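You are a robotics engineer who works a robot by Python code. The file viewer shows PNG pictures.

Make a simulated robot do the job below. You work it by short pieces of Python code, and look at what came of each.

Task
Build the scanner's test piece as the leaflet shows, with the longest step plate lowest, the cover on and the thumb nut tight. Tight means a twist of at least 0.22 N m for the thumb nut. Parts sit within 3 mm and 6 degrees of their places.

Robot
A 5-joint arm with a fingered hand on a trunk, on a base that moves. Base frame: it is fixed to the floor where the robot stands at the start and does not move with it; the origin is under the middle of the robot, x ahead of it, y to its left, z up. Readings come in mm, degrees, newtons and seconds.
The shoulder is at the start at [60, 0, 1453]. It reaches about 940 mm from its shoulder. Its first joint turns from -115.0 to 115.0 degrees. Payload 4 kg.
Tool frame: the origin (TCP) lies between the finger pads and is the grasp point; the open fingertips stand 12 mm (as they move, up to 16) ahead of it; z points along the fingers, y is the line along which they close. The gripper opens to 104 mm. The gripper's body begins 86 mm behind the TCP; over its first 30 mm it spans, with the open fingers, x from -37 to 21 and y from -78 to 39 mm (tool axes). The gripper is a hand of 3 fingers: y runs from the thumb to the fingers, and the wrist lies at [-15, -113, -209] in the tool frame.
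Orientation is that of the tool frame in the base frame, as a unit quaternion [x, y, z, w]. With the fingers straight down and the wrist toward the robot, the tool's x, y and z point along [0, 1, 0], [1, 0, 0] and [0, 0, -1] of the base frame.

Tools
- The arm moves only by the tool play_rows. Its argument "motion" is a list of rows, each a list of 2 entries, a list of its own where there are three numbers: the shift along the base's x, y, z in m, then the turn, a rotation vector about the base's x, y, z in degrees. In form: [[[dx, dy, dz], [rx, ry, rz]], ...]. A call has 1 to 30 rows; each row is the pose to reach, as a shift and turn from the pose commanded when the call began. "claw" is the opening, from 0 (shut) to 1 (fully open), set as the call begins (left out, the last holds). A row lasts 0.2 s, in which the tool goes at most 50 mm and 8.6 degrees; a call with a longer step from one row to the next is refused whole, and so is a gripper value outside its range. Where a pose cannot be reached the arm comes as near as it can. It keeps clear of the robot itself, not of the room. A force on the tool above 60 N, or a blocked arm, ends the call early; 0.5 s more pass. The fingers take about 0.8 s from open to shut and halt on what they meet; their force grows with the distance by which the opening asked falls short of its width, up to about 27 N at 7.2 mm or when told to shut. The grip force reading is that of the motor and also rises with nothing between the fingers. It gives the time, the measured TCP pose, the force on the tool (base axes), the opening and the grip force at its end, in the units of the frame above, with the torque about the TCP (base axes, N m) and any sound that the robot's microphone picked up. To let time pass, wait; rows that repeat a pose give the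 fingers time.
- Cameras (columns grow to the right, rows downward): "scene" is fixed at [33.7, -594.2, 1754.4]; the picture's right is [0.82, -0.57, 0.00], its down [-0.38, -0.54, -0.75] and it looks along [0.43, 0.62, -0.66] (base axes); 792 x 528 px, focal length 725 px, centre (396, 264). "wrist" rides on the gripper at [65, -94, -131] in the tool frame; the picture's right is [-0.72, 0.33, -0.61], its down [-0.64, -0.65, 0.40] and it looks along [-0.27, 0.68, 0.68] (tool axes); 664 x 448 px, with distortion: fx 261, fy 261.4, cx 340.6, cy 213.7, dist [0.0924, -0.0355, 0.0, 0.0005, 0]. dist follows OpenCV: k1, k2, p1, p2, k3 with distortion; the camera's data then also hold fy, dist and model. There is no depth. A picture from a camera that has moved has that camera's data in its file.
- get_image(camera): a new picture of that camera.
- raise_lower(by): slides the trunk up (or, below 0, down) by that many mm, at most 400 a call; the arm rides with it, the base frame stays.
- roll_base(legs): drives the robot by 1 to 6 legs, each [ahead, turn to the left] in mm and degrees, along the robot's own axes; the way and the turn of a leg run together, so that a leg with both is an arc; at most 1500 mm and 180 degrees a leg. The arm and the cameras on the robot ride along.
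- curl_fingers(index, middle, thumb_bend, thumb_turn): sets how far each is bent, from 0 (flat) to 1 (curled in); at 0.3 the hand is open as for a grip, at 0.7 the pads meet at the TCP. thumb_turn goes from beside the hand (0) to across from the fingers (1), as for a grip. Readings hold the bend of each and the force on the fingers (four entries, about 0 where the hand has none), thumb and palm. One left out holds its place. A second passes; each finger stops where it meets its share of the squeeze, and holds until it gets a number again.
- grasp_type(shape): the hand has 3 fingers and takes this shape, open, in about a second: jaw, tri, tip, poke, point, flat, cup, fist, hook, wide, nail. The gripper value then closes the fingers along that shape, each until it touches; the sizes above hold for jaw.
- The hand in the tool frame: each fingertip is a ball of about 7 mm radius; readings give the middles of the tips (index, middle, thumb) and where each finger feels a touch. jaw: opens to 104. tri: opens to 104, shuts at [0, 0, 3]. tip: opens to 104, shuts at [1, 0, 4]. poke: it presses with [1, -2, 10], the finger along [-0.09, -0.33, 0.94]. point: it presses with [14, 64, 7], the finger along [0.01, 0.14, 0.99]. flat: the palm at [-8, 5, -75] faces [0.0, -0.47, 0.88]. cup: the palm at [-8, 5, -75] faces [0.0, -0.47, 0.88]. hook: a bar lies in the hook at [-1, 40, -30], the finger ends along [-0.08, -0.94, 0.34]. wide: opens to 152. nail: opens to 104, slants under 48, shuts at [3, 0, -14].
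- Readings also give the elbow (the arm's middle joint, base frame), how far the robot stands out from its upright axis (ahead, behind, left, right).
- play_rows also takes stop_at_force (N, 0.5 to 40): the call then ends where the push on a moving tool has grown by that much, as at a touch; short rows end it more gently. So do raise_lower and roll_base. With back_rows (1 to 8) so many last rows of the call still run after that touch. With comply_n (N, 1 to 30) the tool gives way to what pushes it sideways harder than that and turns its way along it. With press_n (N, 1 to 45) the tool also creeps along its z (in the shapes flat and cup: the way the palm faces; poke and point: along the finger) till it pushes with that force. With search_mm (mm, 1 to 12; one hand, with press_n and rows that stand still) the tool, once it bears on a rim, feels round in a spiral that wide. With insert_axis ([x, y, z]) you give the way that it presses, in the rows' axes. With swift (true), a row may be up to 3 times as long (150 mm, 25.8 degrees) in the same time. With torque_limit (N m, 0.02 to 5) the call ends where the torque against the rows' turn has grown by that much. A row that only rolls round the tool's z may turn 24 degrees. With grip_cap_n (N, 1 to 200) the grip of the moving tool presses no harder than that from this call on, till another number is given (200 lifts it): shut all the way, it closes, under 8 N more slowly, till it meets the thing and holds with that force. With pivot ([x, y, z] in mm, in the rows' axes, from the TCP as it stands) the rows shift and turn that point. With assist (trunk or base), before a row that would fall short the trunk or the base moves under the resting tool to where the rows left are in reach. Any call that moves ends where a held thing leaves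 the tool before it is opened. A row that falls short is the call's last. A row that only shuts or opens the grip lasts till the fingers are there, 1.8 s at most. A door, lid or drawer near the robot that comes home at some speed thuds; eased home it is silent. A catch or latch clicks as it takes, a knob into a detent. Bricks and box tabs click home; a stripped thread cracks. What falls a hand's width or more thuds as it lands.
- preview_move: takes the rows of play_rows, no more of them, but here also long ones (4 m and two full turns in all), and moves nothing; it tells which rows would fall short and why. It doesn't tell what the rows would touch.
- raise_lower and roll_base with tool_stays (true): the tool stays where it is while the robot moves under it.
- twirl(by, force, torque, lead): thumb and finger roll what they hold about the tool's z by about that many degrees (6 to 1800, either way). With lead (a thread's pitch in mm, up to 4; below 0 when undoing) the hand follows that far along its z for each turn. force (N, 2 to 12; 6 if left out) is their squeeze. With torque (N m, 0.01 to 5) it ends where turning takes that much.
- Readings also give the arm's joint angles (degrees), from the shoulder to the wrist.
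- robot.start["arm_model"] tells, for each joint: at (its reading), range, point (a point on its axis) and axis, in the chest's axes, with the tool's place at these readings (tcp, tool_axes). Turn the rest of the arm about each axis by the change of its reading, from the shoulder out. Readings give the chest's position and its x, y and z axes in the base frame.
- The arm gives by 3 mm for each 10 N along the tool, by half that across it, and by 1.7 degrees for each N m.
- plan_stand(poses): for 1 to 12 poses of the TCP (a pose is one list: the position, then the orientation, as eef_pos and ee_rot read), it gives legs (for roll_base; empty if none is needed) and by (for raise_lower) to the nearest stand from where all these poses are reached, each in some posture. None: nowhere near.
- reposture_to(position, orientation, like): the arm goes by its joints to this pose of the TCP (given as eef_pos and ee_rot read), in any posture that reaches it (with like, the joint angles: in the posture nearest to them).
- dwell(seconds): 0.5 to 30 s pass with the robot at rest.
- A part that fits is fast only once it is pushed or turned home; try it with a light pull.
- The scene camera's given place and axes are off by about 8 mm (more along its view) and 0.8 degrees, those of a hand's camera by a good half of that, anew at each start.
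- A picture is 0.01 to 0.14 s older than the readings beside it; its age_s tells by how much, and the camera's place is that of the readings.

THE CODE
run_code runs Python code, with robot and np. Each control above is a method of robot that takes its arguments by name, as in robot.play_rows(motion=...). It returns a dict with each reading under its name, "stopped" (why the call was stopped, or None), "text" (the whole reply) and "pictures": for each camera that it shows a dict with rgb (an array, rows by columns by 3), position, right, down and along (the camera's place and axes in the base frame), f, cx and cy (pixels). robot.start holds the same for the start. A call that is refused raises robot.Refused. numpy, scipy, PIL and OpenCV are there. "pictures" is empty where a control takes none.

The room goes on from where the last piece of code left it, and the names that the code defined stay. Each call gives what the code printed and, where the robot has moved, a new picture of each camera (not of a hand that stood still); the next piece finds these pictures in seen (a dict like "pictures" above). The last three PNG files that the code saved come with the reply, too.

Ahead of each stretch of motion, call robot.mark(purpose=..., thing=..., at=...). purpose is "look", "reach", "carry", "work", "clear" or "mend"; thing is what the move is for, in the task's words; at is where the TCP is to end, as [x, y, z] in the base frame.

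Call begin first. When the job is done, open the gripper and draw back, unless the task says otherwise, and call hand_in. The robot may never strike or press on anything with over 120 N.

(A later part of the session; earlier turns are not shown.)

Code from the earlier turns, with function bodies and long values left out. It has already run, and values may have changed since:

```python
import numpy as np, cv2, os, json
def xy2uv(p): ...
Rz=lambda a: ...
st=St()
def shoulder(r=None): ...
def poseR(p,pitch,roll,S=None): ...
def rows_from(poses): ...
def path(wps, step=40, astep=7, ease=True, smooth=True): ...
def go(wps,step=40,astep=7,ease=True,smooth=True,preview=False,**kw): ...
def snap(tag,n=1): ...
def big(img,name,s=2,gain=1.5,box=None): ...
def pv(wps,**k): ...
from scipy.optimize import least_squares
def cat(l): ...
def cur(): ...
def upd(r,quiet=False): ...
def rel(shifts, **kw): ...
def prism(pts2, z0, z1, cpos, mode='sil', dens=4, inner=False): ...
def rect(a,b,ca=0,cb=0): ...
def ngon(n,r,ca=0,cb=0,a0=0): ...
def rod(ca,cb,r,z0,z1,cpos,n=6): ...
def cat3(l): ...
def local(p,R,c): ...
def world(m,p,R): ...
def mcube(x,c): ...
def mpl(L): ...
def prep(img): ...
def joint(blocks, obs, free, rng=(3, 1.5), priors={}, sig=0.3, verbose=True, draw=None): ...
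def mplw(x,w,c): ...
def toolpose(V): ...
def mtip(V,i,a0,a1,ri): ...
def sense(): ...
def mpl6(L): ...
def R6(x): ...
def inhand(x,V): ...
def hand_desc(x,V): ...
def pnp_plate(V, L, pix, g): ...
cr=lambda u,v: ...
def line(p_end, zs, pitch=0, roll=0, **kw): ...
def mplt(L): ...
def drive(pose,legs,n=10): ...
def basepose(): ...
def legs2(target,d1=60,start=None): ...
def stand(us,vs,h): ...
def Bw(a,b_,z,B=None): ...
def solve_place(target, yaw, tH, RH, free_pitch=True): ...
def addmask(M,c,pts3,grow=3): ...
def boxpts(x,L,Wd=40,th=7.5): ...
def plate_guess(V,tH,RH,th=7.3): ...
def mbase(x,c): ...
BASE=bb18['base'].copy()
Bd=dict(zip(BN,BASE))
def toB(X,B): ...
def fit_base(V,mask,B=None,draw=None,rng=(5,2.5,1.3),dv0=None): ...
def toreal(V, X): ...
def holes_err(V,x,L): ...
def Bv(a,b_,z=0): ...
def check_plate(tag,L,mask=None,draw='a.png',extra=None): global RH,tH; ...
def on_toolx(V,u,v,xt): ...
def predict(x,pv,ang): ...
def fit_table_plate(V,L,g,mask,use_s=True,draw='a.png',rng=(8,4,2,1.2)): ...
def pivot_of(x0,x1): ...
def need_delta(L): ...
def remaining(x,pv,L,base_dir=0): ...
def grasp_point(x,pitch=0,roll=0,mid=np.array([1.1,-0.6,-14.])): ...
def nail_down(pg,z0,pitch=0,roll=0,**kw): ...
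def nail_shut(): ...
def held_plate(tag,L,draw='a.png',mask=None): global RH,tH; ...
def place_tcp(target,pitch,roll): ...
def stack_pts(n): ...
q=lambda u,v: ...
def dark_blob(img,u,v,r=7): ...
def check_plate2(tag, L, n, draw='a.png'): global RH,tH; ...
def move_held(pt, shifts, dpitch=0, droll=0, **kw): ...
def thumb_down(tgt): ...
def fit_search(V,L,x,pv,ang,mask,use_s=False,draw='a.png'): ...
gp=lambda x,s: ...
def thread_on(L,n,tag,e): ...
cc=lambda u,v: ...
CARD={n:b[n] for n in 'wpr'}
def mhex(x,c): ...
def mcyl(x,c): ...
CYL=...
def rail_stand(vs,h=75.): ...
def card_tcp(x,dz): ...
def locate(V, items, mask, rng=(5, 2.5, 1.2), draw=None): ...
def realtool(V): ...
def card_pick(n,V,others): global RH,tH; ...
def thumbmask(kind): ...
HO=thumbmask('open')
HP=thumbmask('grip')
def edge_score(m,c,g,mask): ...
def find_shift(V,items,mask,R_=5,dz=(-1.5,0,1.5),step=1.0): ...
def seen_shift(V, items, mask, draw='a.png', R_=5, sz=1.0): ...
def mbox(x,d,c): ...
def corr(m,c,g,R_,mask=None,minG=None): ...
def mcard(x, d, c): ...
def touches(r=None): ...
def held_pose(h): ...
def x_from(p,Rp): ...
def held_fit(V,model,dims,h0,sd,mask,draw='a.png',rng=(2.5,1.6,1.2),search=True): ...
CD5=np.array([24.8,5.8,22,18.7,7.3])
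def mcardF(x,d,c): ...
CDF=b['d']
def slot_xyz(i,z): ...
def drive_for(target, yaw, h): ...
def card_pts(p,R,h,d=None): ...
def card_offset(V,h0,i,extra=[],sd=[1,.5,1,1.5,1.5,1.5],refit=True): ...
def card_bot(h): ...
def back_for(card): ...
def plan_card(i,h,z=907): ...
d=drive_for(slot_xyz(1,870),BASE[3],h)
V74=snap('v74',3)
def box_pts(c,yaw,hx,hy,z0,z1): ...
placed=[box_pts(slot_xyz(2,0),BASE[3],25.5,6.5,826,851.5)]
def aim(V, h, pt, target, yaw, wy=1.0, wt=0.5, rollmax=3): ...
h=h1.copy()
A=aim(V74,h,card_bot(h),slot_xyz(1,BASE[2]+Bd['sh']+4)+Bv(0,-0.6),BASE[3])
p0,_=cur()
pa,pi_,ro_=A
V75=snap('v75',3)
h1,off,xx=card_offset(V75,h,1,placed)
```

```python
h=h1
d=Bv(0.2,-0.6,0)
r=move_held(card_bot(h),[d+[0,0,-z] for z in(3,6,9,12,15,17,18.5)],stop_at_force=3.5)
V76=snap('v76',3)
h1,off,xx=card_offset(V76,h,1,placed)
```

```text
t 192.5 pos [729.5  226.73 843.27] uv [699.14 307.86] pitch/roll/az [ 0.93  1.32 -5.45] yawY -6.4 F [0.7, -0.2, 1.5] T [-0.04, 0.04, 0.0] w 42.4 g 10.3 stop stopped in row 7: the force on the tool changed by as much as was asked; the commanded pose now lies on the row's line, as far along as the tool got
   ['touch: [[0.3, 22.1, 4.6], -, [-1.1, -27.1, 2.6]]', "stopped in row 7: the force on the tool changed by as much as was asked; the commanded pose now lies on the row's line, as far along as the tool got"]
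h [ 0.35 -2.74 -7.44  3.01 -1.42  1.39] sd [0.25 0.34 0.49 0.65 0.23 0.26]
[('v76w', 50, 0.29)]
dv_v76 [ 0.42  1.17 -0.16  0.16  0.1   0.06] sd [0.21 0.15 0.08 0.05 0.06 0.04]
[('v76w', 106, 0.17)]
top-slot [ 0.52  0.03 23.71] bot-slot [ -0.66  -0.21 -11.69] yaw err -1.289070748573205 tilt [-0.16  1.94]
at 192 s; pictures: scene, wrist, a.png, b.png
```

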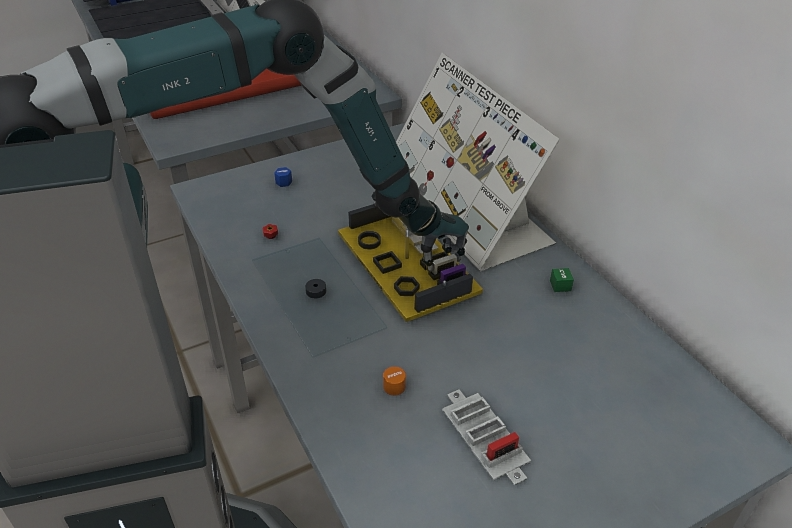

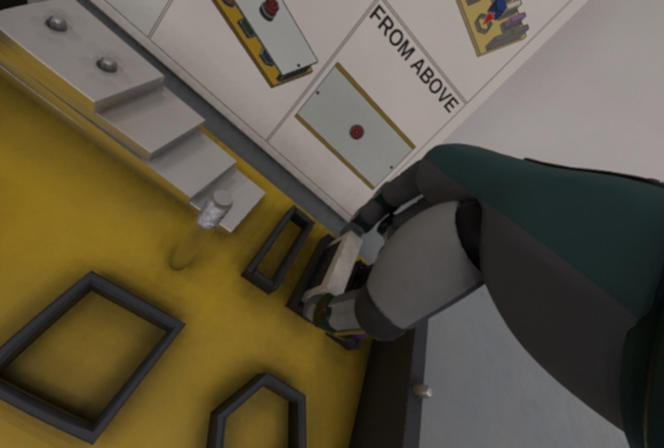

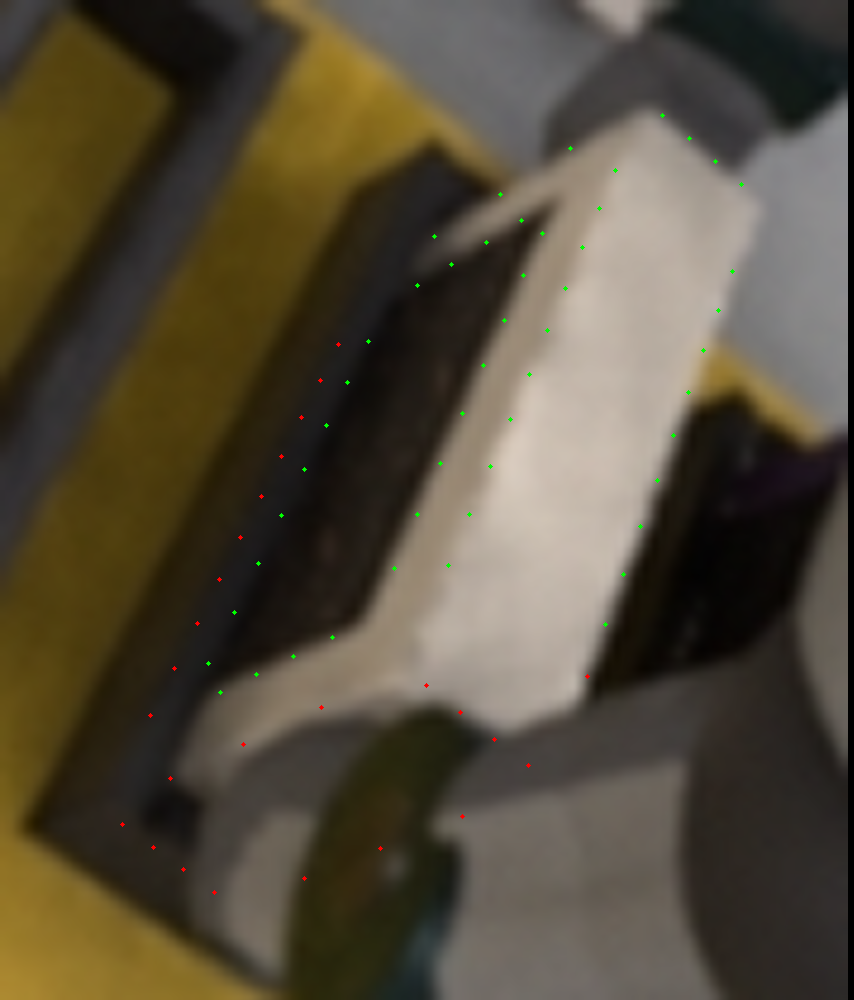

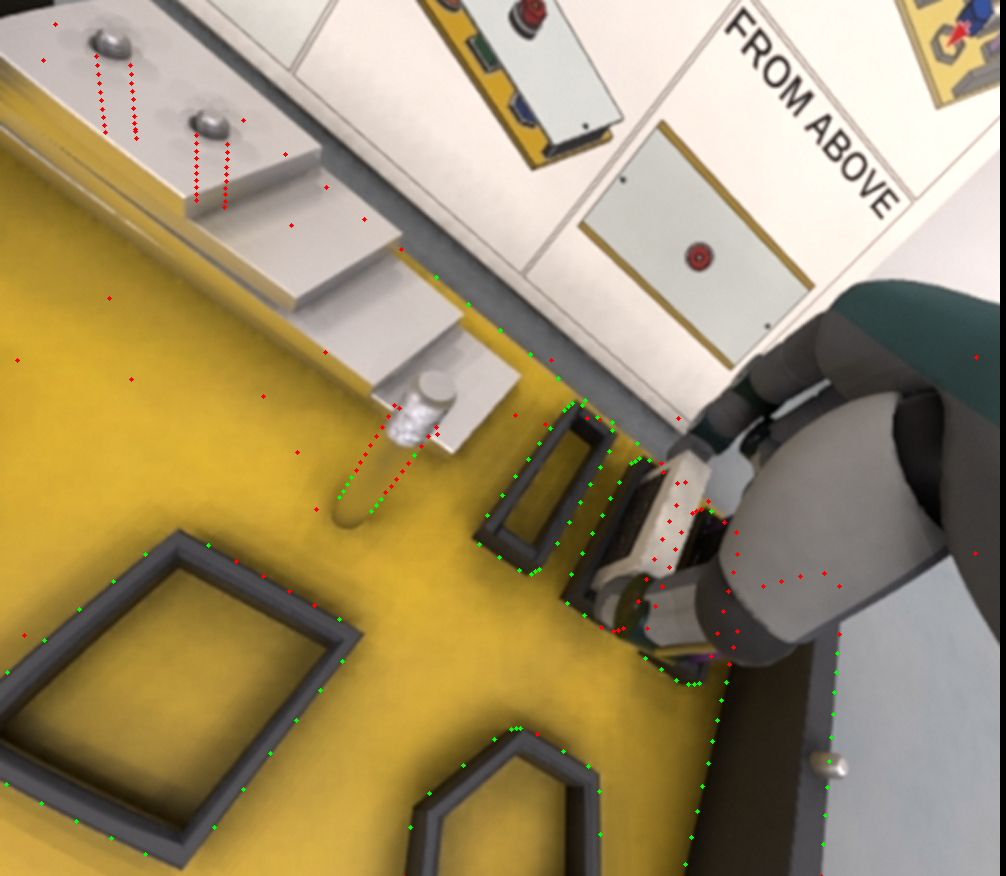

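```python
d,dirn=back_for(CARD['r']); p0,_=cur(); tgt=np.r_[CARD['r'][:2],885]-dirn*d
print(d,tgt,toB(tgt,BASE), xy2uv(basepose()[:2]+dirn[:2]*d))
assert toB(tgt,BASE)[1]<-55
robot.mark(purpose='clear',thing='white card',at=[float(x) for x in tgt])
r=rel([[0,0,0]]*2,claw=0.6)
p0,_=cur()
go([(p0+[0,0,28],0.7,1.0),(np.r_[p0[:2]*0.75+tgt[:2]*0.25,884],0,0),(tgt,0,0)],claw=0.64)
V77=snap('v77',2)
robot.mark(purpose='reach',thing='red card',at=[546.5,-153,835])
upd(robot.roll_base(legs=[[d,0]]))
V78=snap('v78',3)
s=seen_shift(V78,[(mcard,CARD['r'],CD5)],HO,R_=7)
p,R=toolpose(V78); print(p,cur()[0]); print('card in tool',R.T@(CARD['r'][:3]+s-p))
big(V77['w']['rgb'],'b.png')
```

```text
-397.92176670693397 [688.23 218.92 885.  ] [  5.6  -85.56  69.38] [ -38.69 -164.31]
t 193.4 pos [729.58 226.29 842.81] uv [699.27 307.43] pitch/roll/az [ 0.97  1.33 -5.46] yawY -6.5 F [0.6, 0.1, 0.0] T [-0.02, 0.0, 0.0] w 63.6 g 0.0 stop None
t 194.5 pos [685.46 220.47 887.42] uv [656.09 296.65] pitch/roll/az [ 0.02  0.57 -6.39] yawY -6.8 F [0.0, 0.9, 0.7] T [-0.02, 0.03, 0.02] w 67.7 g 0.1 stop None
t 197.2 pos [ 545.77 -149.42  887.01] uv [559.17 -86.67] pitch/roll/az [-0.12  0.31 -6.78] yawY -7.0 F [0.5, 0.1, -0.2] T [-0.02, -0.01, 0.01] w 67.7 g 0.0 stop None
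s [-1.79 -0.73  0.12] sd [0.31 0.27 0.57]
[('v78w', 44, 0.15)]
[ 544.54 -148.7   887.29] [ 545.77 -149.42  887.01]
card in tool [-5.04  0.83 47.29]
at 197 s; pictures: scene, wrist, a.png, b.png
```

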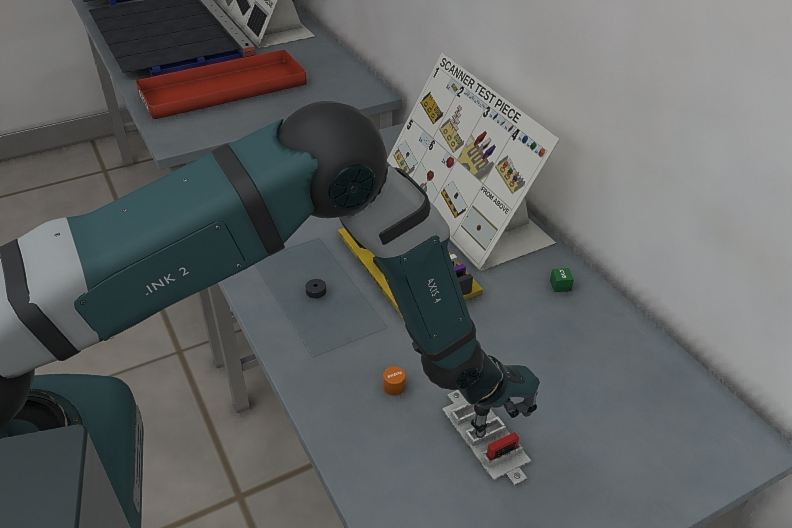

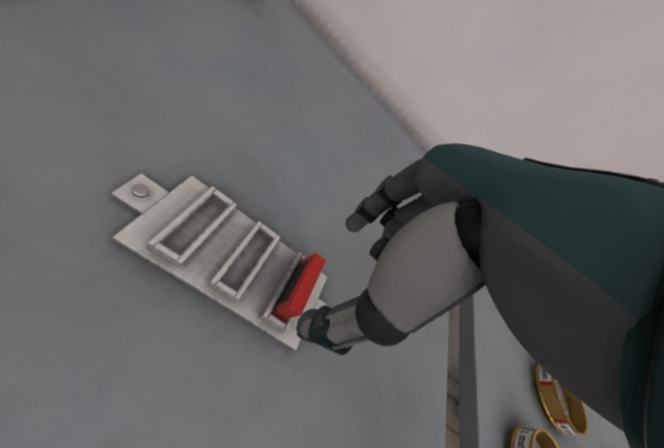

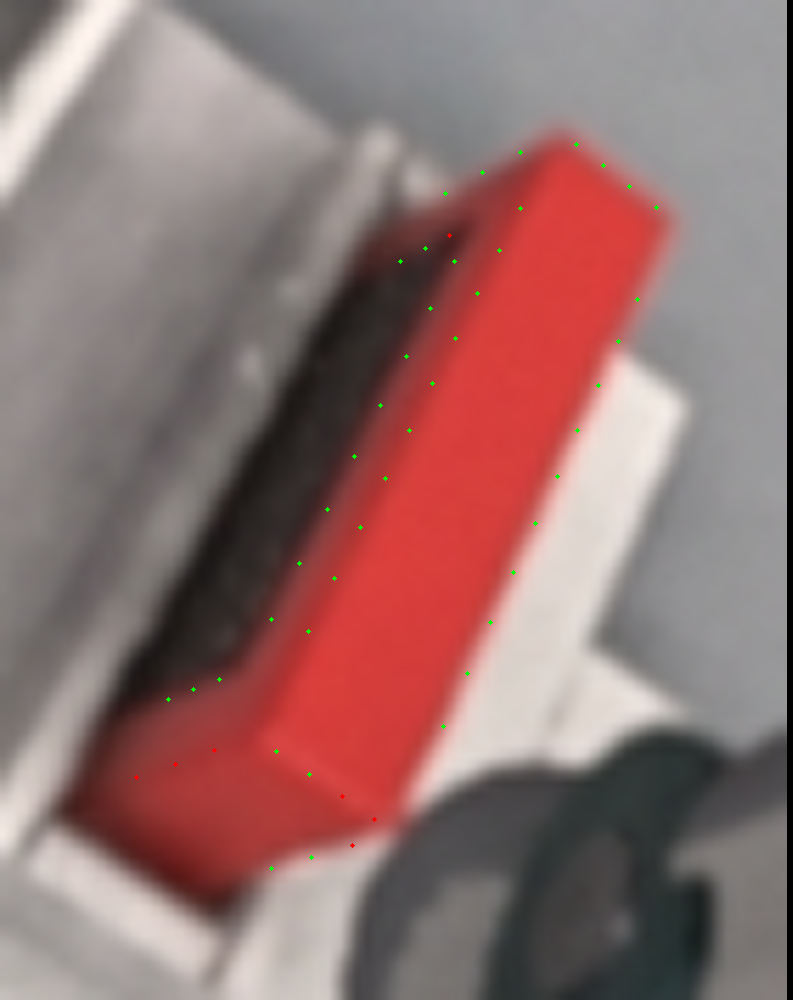

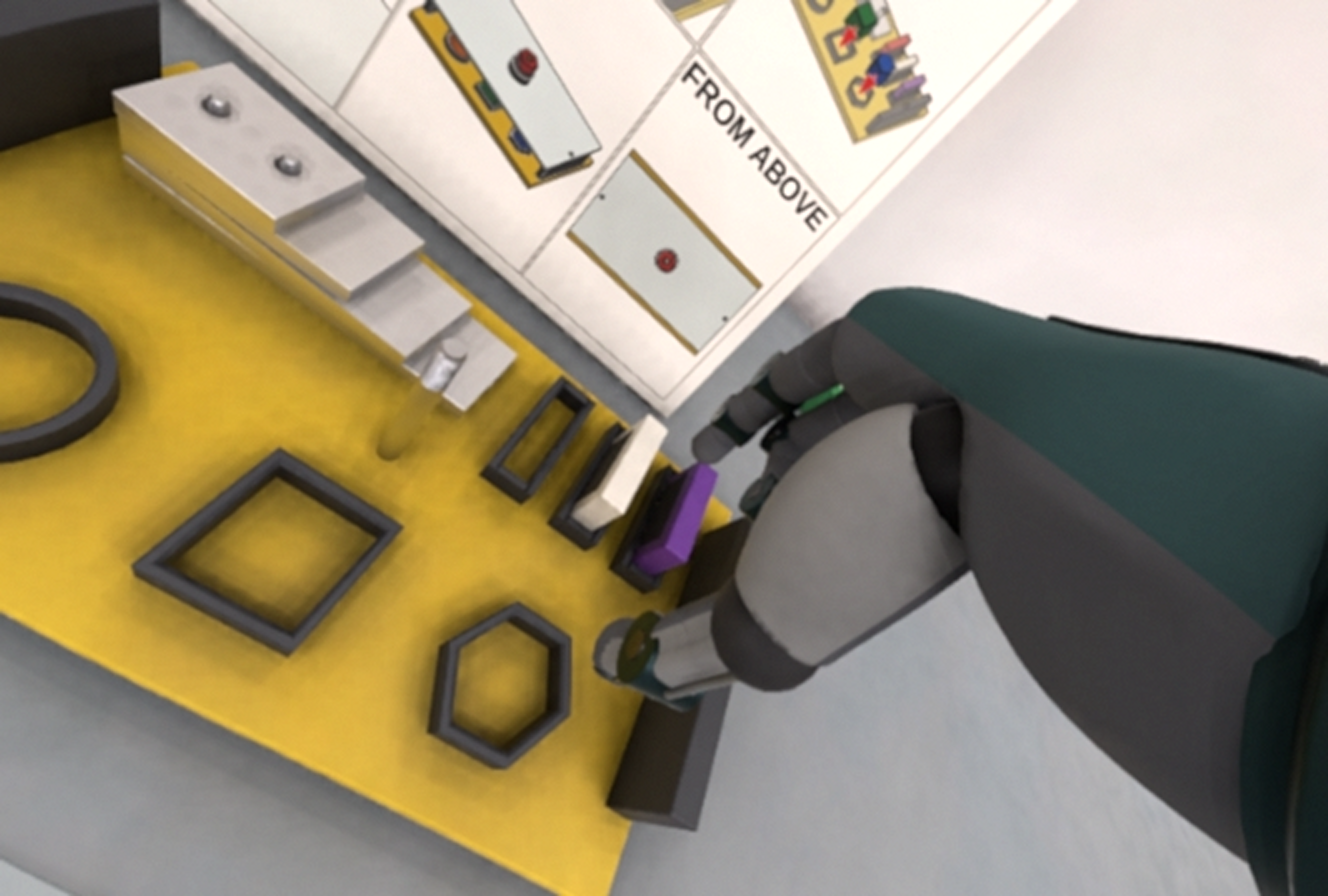

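```python
ct=R.T@(CARD['r'][:3]+s-p)
dd=R@(ct-[0,-0.5,-4.8]); p0,_=cur()
go([(p0+dd*[1,1,0.5],0,0),(p0+dd,0,0)],step=20)
V79=snap('v79',3)
s=seen_shift(V79,[(mcard,CARD['r'],CD5)],HO,R_=7)
p,R=toolpose(V79); print(p,cur()[0]); ct=R.T@(CARD['r'][:3]+s-p); print('card in tool',ct)
```

```text
t 198.4 pos [ 547.01 -154.08  833.95] uv [560.94 -91.17] pitch/roll/az [-0.09 -0.03 -7.2 ] yawY -7.1 F [0.7, -0.7, 0.0] T [0.03, 0.01, -0.02] w 67.7 g 0.0 stop None
s [-0.2  -1.12  0.85] sd [0.27 0.25 0.4 ]
[('v79w', 41, 0.12)]
[ 546.88 -154.07  834.51] [ 547.01 -154.08  833.95]
card in tool [-0.02 -0.61 -6.2 ]
at 198 s; pictures: scene, wrist, a.png
```

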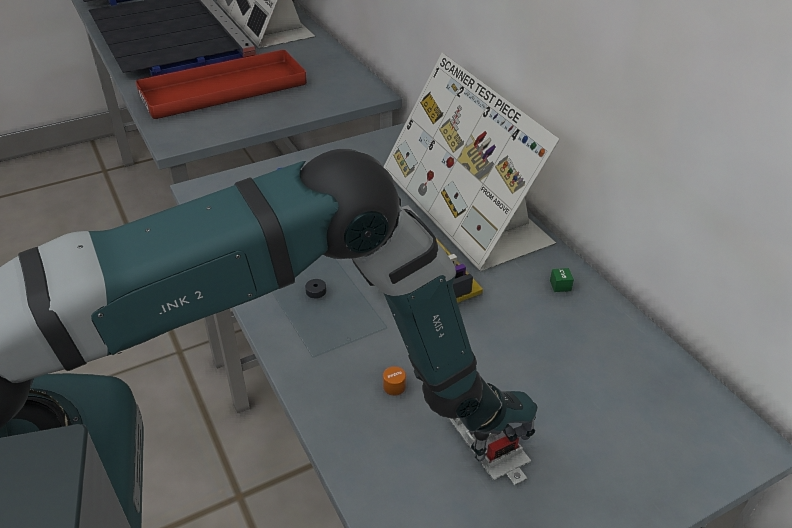

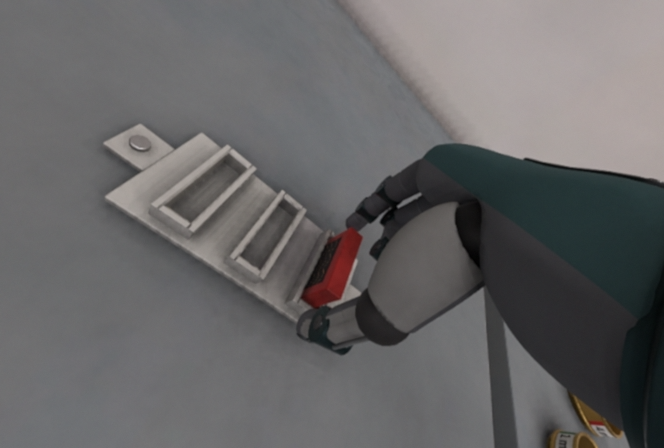

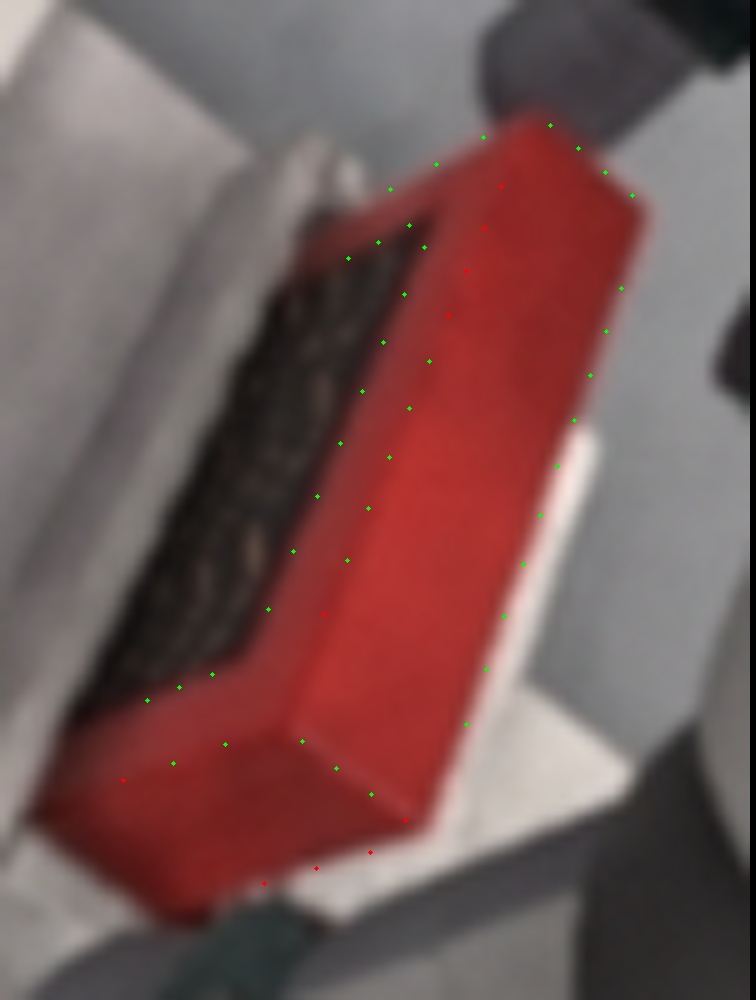

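```python
r=rel([[0,0,0]]*4,claw=0,grip_cap_n=10)
t=touches(); assert t and t[0] and t[2] and r['gripper_force']>8
h=np.array([-0.1,-1.6,-6.2,0,0,0.])
d,tgt=plan_card(0,h,902); print(d,tgt)
p0,_=cur()
robot.mark(purpose='carry',thing='red card',at=[float(x) for x in slot_xyz(0,846)])
rows=rows_from([(p0+[0,0,z],poseR(p0,0,0)[0]) for z in(3,9,18,30)]+[(q,poseR(q,0,0)[0]) for q in [p0+(tgt-p0)*[f,f,g] for f,g in((0.1,0.7),(0.4,0.92),(0.8,1),(1,1))]])
upd(robot.play_rows(motion=rows))
V80=snap('v80',3)
h1=held_fit(V80,mcardF,CDF,h,[1.5,.5,1.5,2,2,2],HP,draw='a.png',search=True)
```

```text
t 200.5 pos [ 547.04 -154.02  833.96] uv [560.95 -91.11] pitch/roll/az [-0.08 -0.02 -7.19] yawY -7.1 F [0.3, -0.1, -0.2] T [0.01, -0.02, -0.01] w 44.2 g 9.4 stop None
   ['mean force: [0.1, -0.07, 0.16]', 'touch: [[0.1, 25.5, 3.7], -, [-0.2, -24.1, 2.3]]']
439.7209822653085 [ 572.43 -150.34  902.  ]
t 202.6 pos [ 572.08 -150.6   901.82] uv [585.45 -84.87] pitch/roll/az [ 0.05  0.07 -6.57] yawY -6.6 F [-0.1, 0.0, 0.9] T [-0.02, 0.01, 0.0] w 44.2 g 9.8 stop None
   ['touch: [[0.3, 25.3, 4.1], -, [0.5, -24.9, 3.5]]']
h [ 0.01 -1.37 -6.63 -0.39 -1.15 -0.4 ] sd [0.19 0.27 0.33 0.6  0.19 0.26]
[('v80w', 53, 0.09)]
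at 203 s; pictures: scene, wrist, a.png
```

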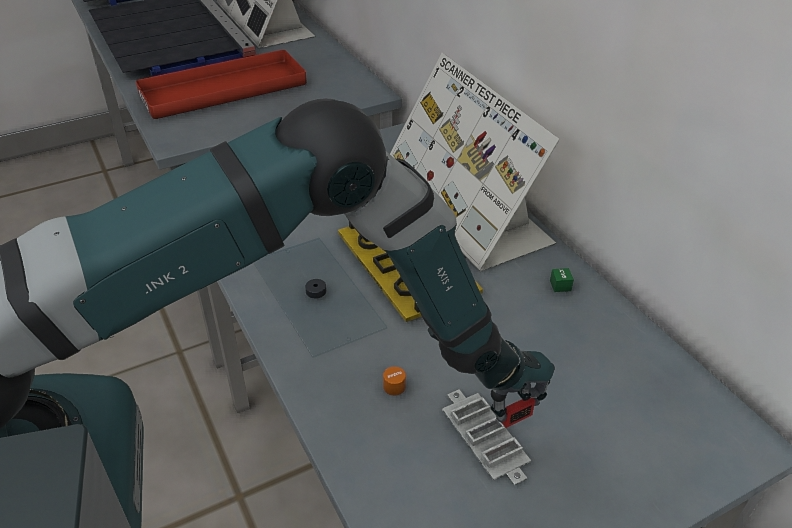

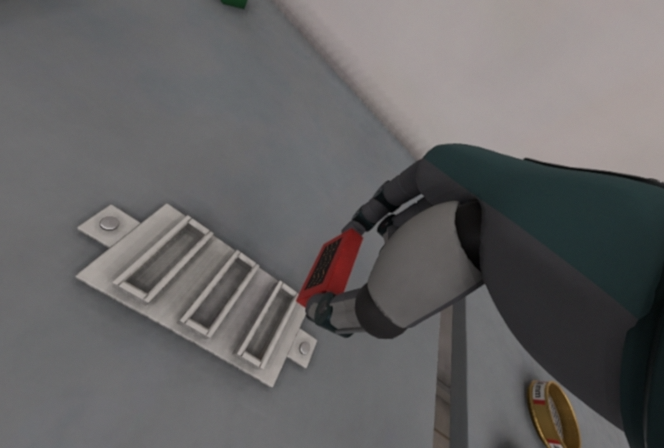

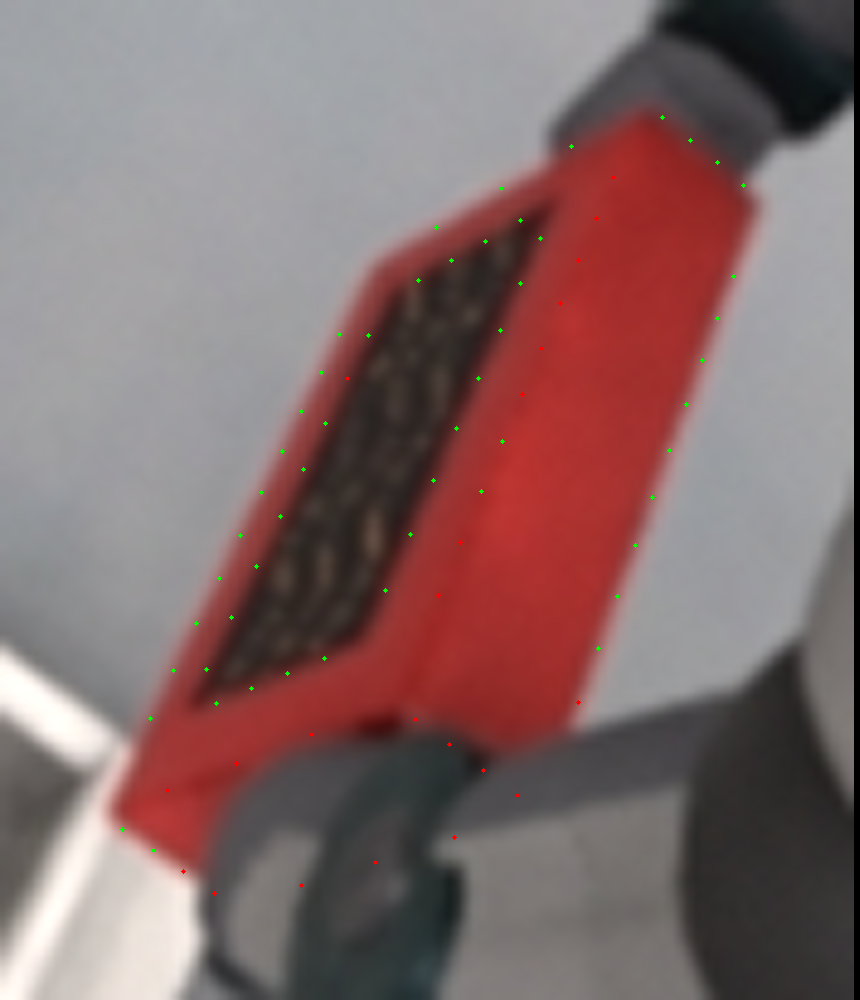

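```python
h=h1.copy()
upd(robot.roll_base(legs=[[d-3,0]]))
V81=snap('v81',3)
placed=[box_pts(slot_xyz(i,0),BASE[3],25.5,6.5,826,851.5) for i in(1,2)]
h1,off,xx=card_offset(V81,h,0,placed)
h=h1.copy()
A=aim(V81,h,card_bot(h),slot_xyz(0,BASE[2]+Bd['sh']+4)+Bv(0,-0.6),BASE[3])
```

```text
t 205.6 pos [728.44 254.04 900.22] uv [695.   334.87] pitch/roll/az [-0.02  0.13 -6.54] yawY -6.7 F [0.2, 0.4, 0.0] T [0.0, -0.01, -0.01] w 44.2 g 10.3 stop None
   ['touch: [[-0.2, 24.8, 4.5], -, [0.2, -25.5, 2.9]]']
h [ 0.24 -1.67 -7.03 -0.14 -1.2  -0.28] sd [0.2  0.28 0.35 0.56 0.18 0.24]
[('v81w', 54, 0.08)]
dv_v81 [ 1.57  1.84  0.32  0.15 -0.07  0.02] sd [0.2  0.21 0.13 0.05 0.05 0.03]
[('v81w', 142, 0.2)]
top-slot [-2.52 -7.3  80.34] bot-slot [-2.4  -7.97 44.92] yaw err 0.15155723499970453 tilt [-1.11 -0.08]
aim [731.72 260.72 859.29  -0.21   1.17] left: yaw -0.049016439600819695 tilt [-0.37  0.03]
at 206 s; pictures: scene, wrist, a.png, b.png
```

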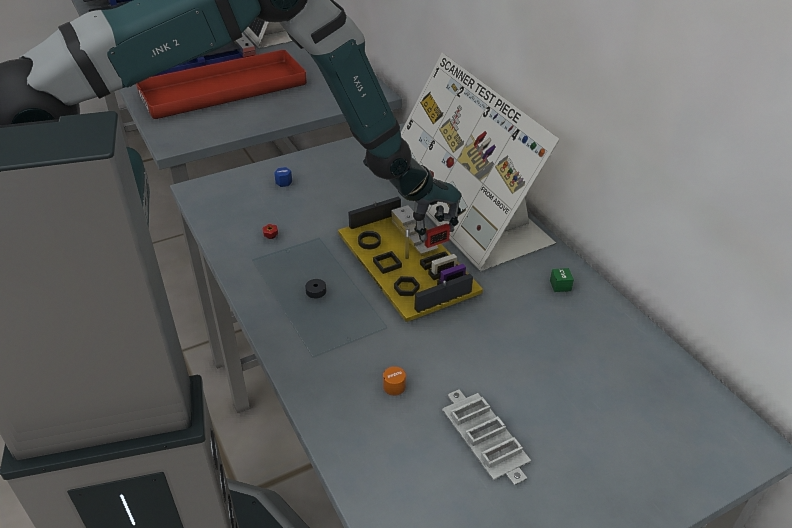

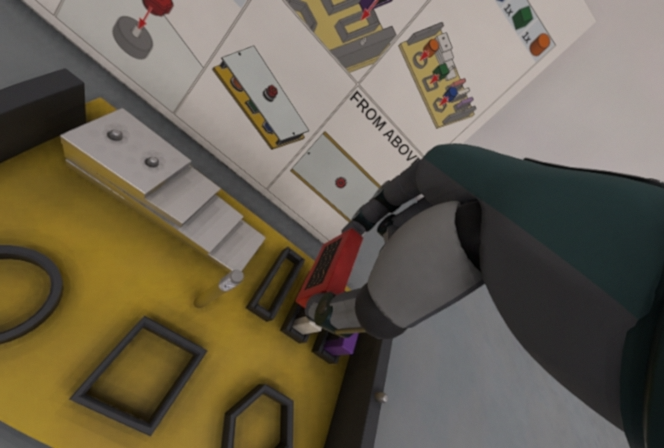

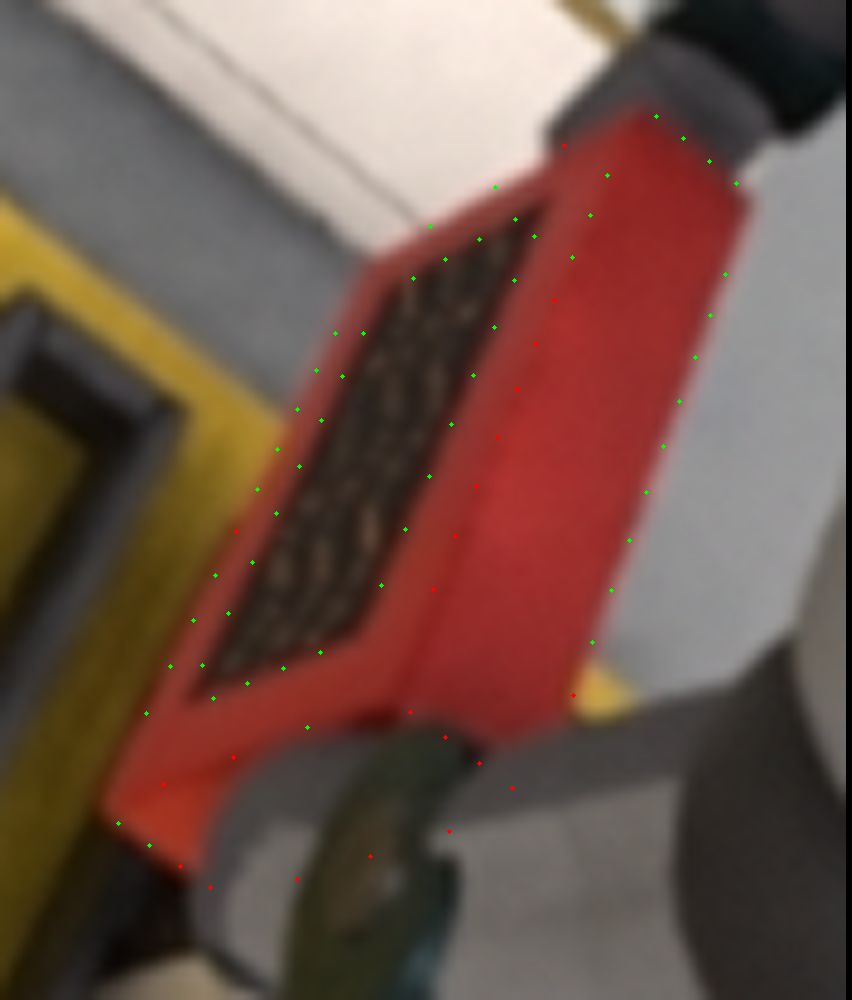

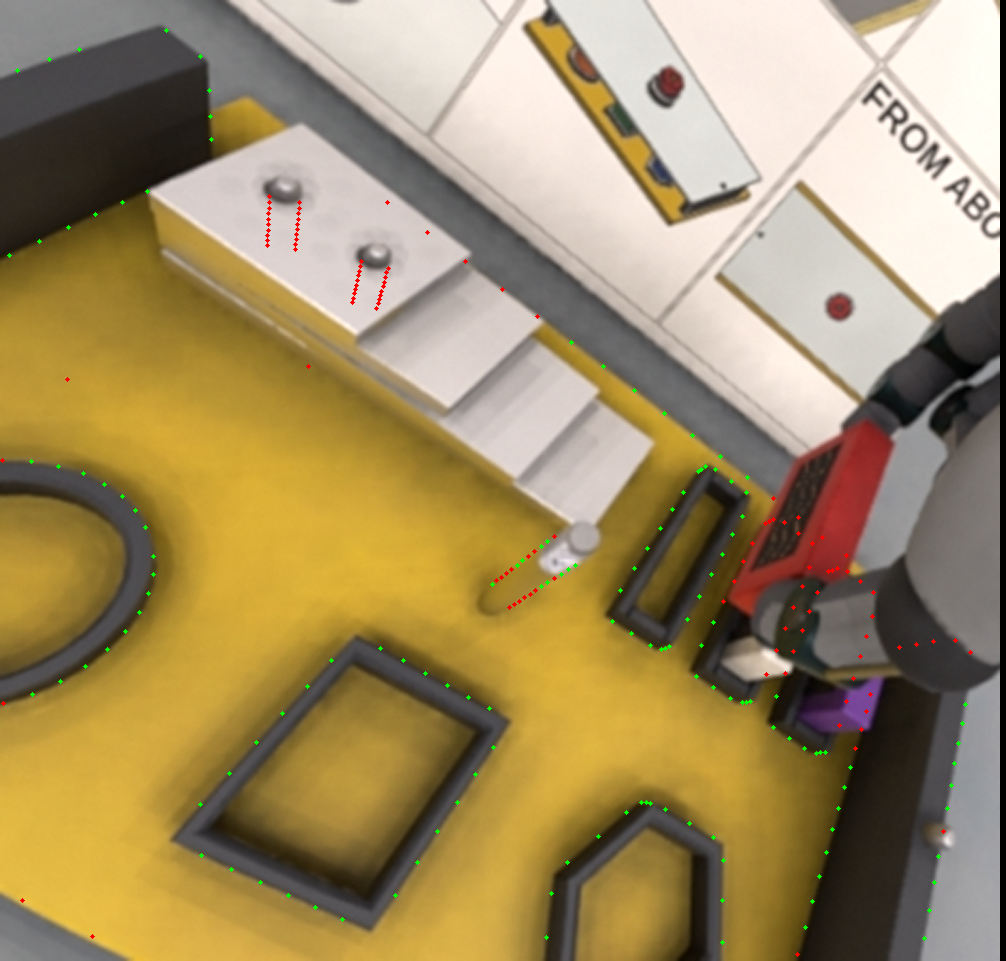

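```python
p0,_=cur(); pa,pi_,ro_=A
go([(np.r_[pa[:2],p0[2]-18],pi_,ro_),(pa,pi_,ro_)],step=15)
V82=snap('v82',3)
h1,off,xx=card_offset(V82,h,0,placed)
```

```text
t 206.7 pos [730.89 260.54 859.7 ] uv [696.7 341.6] pitch/roll/az [-0.15  1.23 -5.72] yawY -6.8 F [-0.2, 0.7, -0.2] T [0.02, 0.03, -0.02] w 44.2 g 10.1 stop None
   ['touch: [[0.1, 24.6, 4.6], -, [-0.6, -25.1, 2.8]]']
h [ 0.32 -1.71 -7.34  0.27 -0.81 -0.36] sd [0.18 0.26 0.33 0.6  0.21 0.25]
[('v82w', 52, 0.18)]
dv_v82 [-0.15  2.21  0.18  0.17 -0.03  0.02] sd [0.14 0.16 0.08 0.05 0.05 0.03]
[('v82w', 116, 0.19)]
top-slot [-1.    0.26 39.37] bot-slot [-1.17  0.23  3.94] yaw err 0.1615361881668429 tilt [-0.02  0.29]
at 207 s; pictures: scene, wrist, a.png, b.png
```

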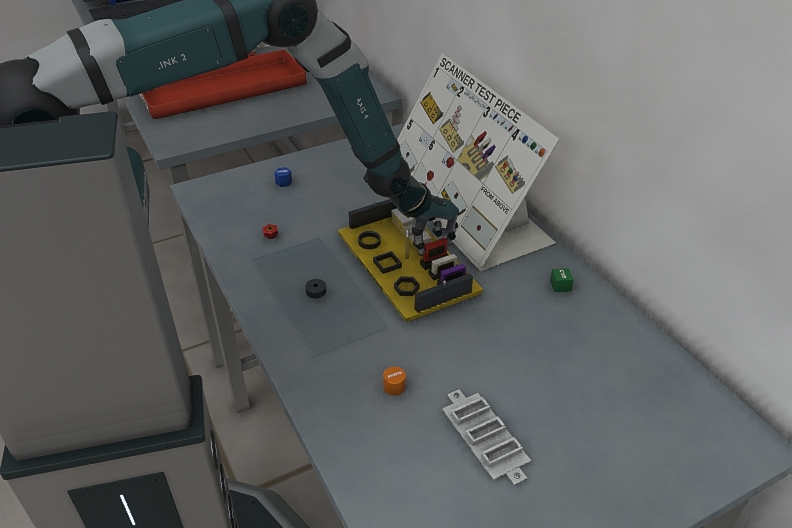

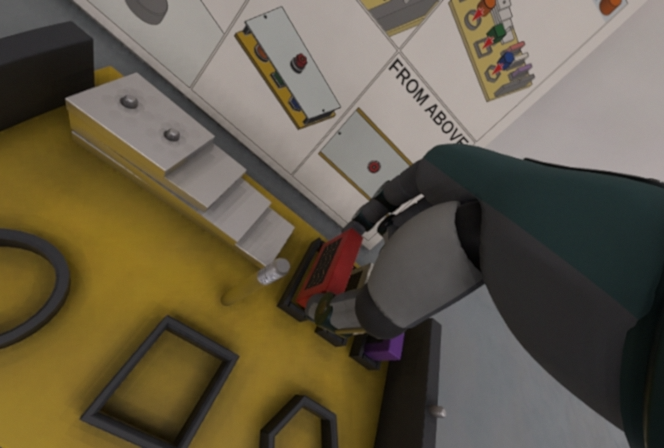

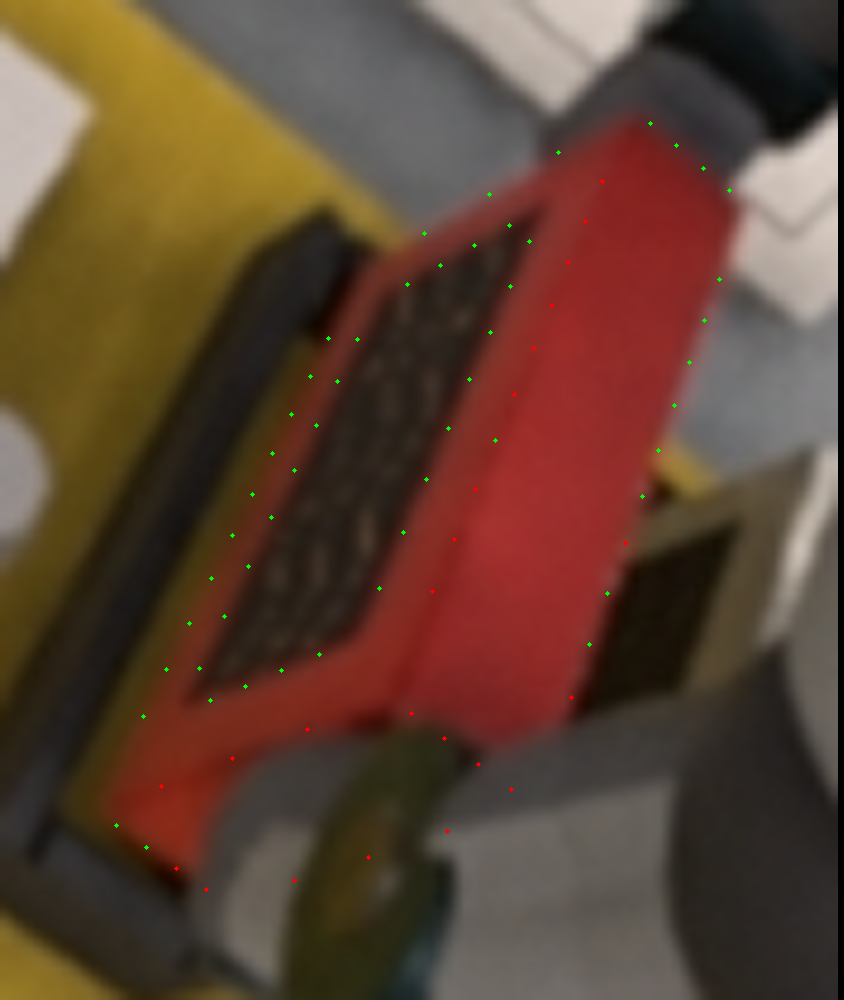

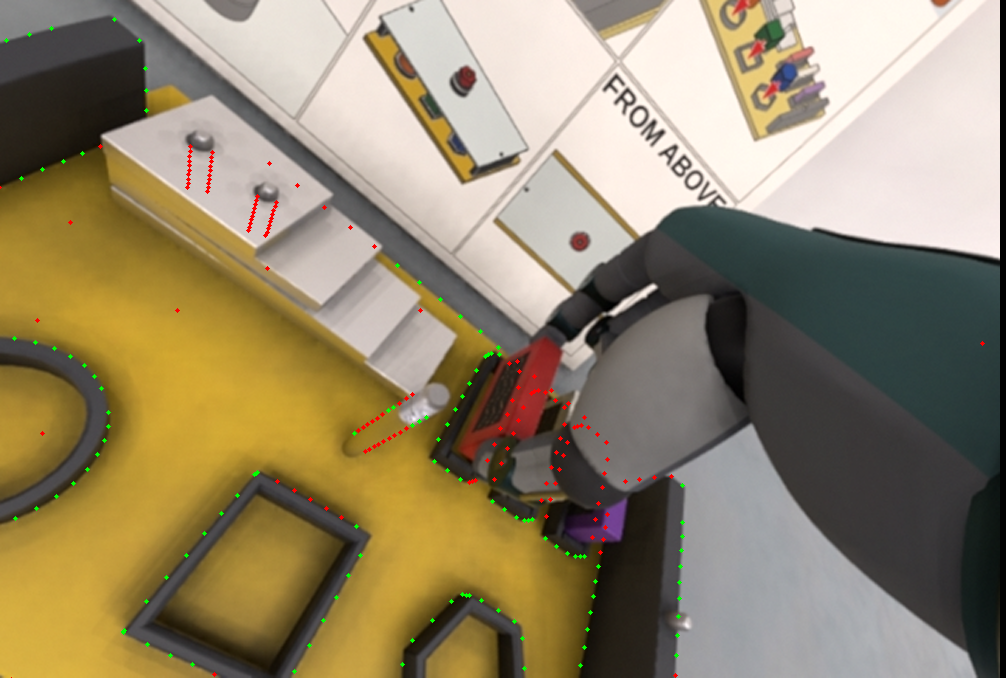

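```python
h=h1
d=Bv(1.1,-0.7,0)
r=move_held(card_bot(h),[d+[0,0,-z] for z in(1.5,4,7,10,13,15,17,18)],stop_at_force=3.5)
V83=snap('v83',3)
h1,off,xx=card_offset(V83,h,0,placed)
```

```text
t 208.7 pos [732.73 260.07 842.67] uv [698.58 341.34] pitch/roll/az [-0.29  1.25 -5.75] yawY -6.8 F [0.6, 0.4, 0.7] T [0.03, 0.04, -0.02] w 44.2 g 9.7 stop None
   ['touch: [[-0.5, 25.1, 3.6], -, [0.2, -25.0, 3.1]]']
h [-0.14 -1.38 -7.06 -0.24  0.67 -0.79] sd [0.19 0.23 0.35 0.35 0.29 0.25]
[('v83w', 49, 0.26)]
dv_v83 [0.67 1.89 0.63 0.19 0.04 0.04] sd [0.15 0.16 0.08 0.05 0.05 0.03]
[('v83w', 106, 0.2)]
top-slot [ 1.08 -1.22 22.5 ] bot-slot [  1.13  -0.35 -12.92] yaw err 0.5238555626395129 tilt [ 1.38 -0.23]
at 209 s; pictures: scene, wrist, a.png, b.png
```

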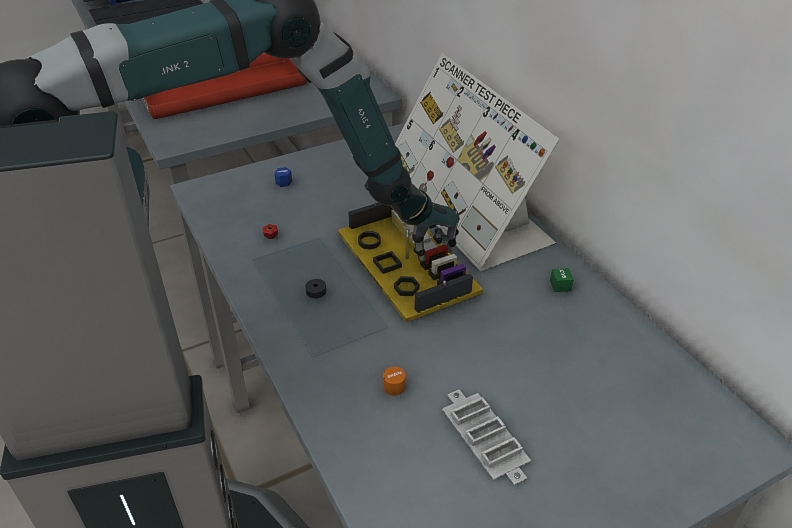

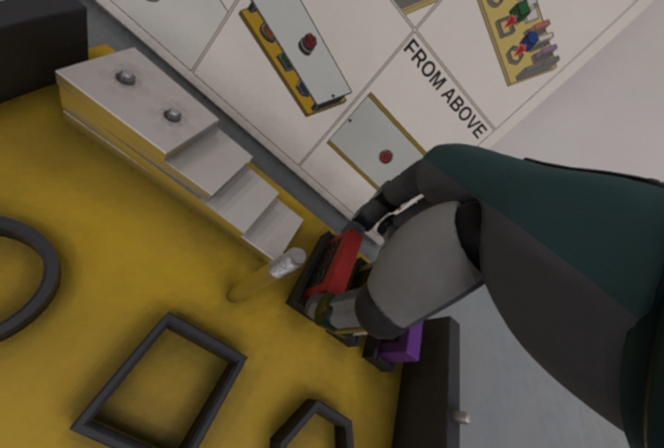

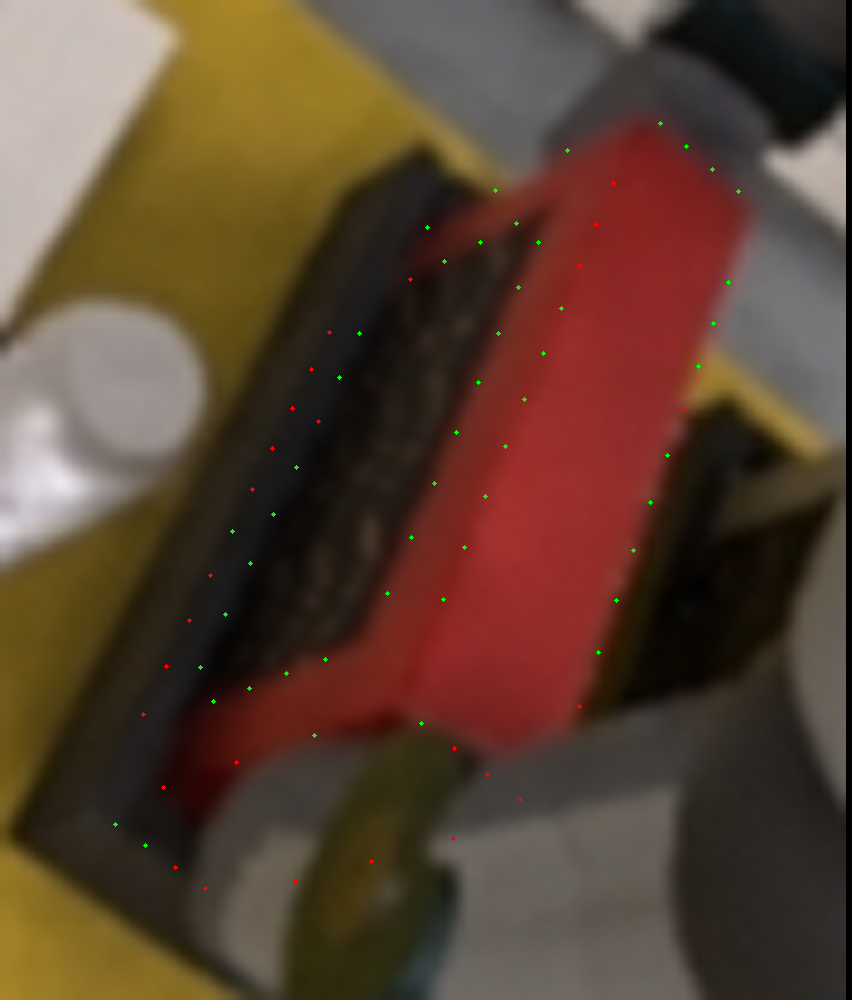

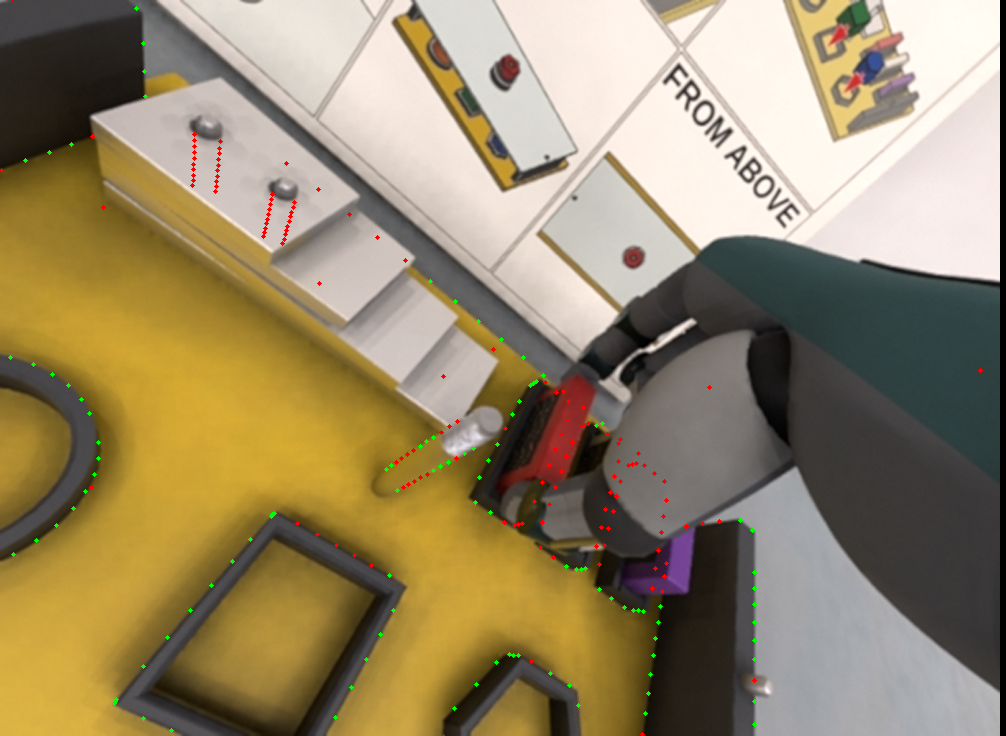

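```python
p0,_=cur()
hv=np.r_[CYL[:2],872]
wps=[(p0+[0,0,30],0,0.6),(np.r_[p0[:2]*0.88+hv[:2]*0.12,892],0,0),(np.r_[p0[:2]*0.3+hv[:2]*0.7,890],0,0),(hv,0,0)]
print(pv(wps), len(path(wps)))
print(pv(wps+[(np.r_[CYL[:2],828],0,0)]))
S=shoulder(); hd=basepose()[2]
def relpose(r,b,z): return np.r_[S[:2]+r*np.array([np.cos(np.radians(hd+b)),np.sin(np.radians(hd+b))]),z]
def pvlong(ws):
    ps=[(q,poseR(q,pi,ro)[0]) for q,pi,ro in ws]
    return robot.preview_move(motion=rows_from(ps))['text'].split('\n')[0][:300]
for up in(0,60,100,140):
    for r_,b,ro in((289,3,0),(296,-12,-15)):
        print(up,r_,pvlong([(relpose(550,-30,900-up),0,0),(relpose(450,b,900-up),0,ro),(relpose(350,b,900-up),0,ro),(relpose(r_,b,900-up),0,ro),(relpose(r_,b,870-up),0,ro),(relpose(r_,b,840-up),0,ro)]))
    print(up,'cube',pvlong([(relpose(550,-30,900-up),0,0),(relpose(595,-18,900-up),0,0),(relpose(595,-18,828-up),0,0)]))
```

```text
every row is in reach 10
every row is in reach
0 289 every row is in reach
0 296 every row is in reach
0 cube every row is in reach
60 289 every row is in reach
60 296 every row is in reach
60 cube every row is in reach
100 289 every row is in reach
100 296 every row is in reach
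100 cube every row is in reach
140 289 every row is in reach
140 296 every row is in reach
140 cube every row is in reach
at 209 s; pictures: scene, wrist
```

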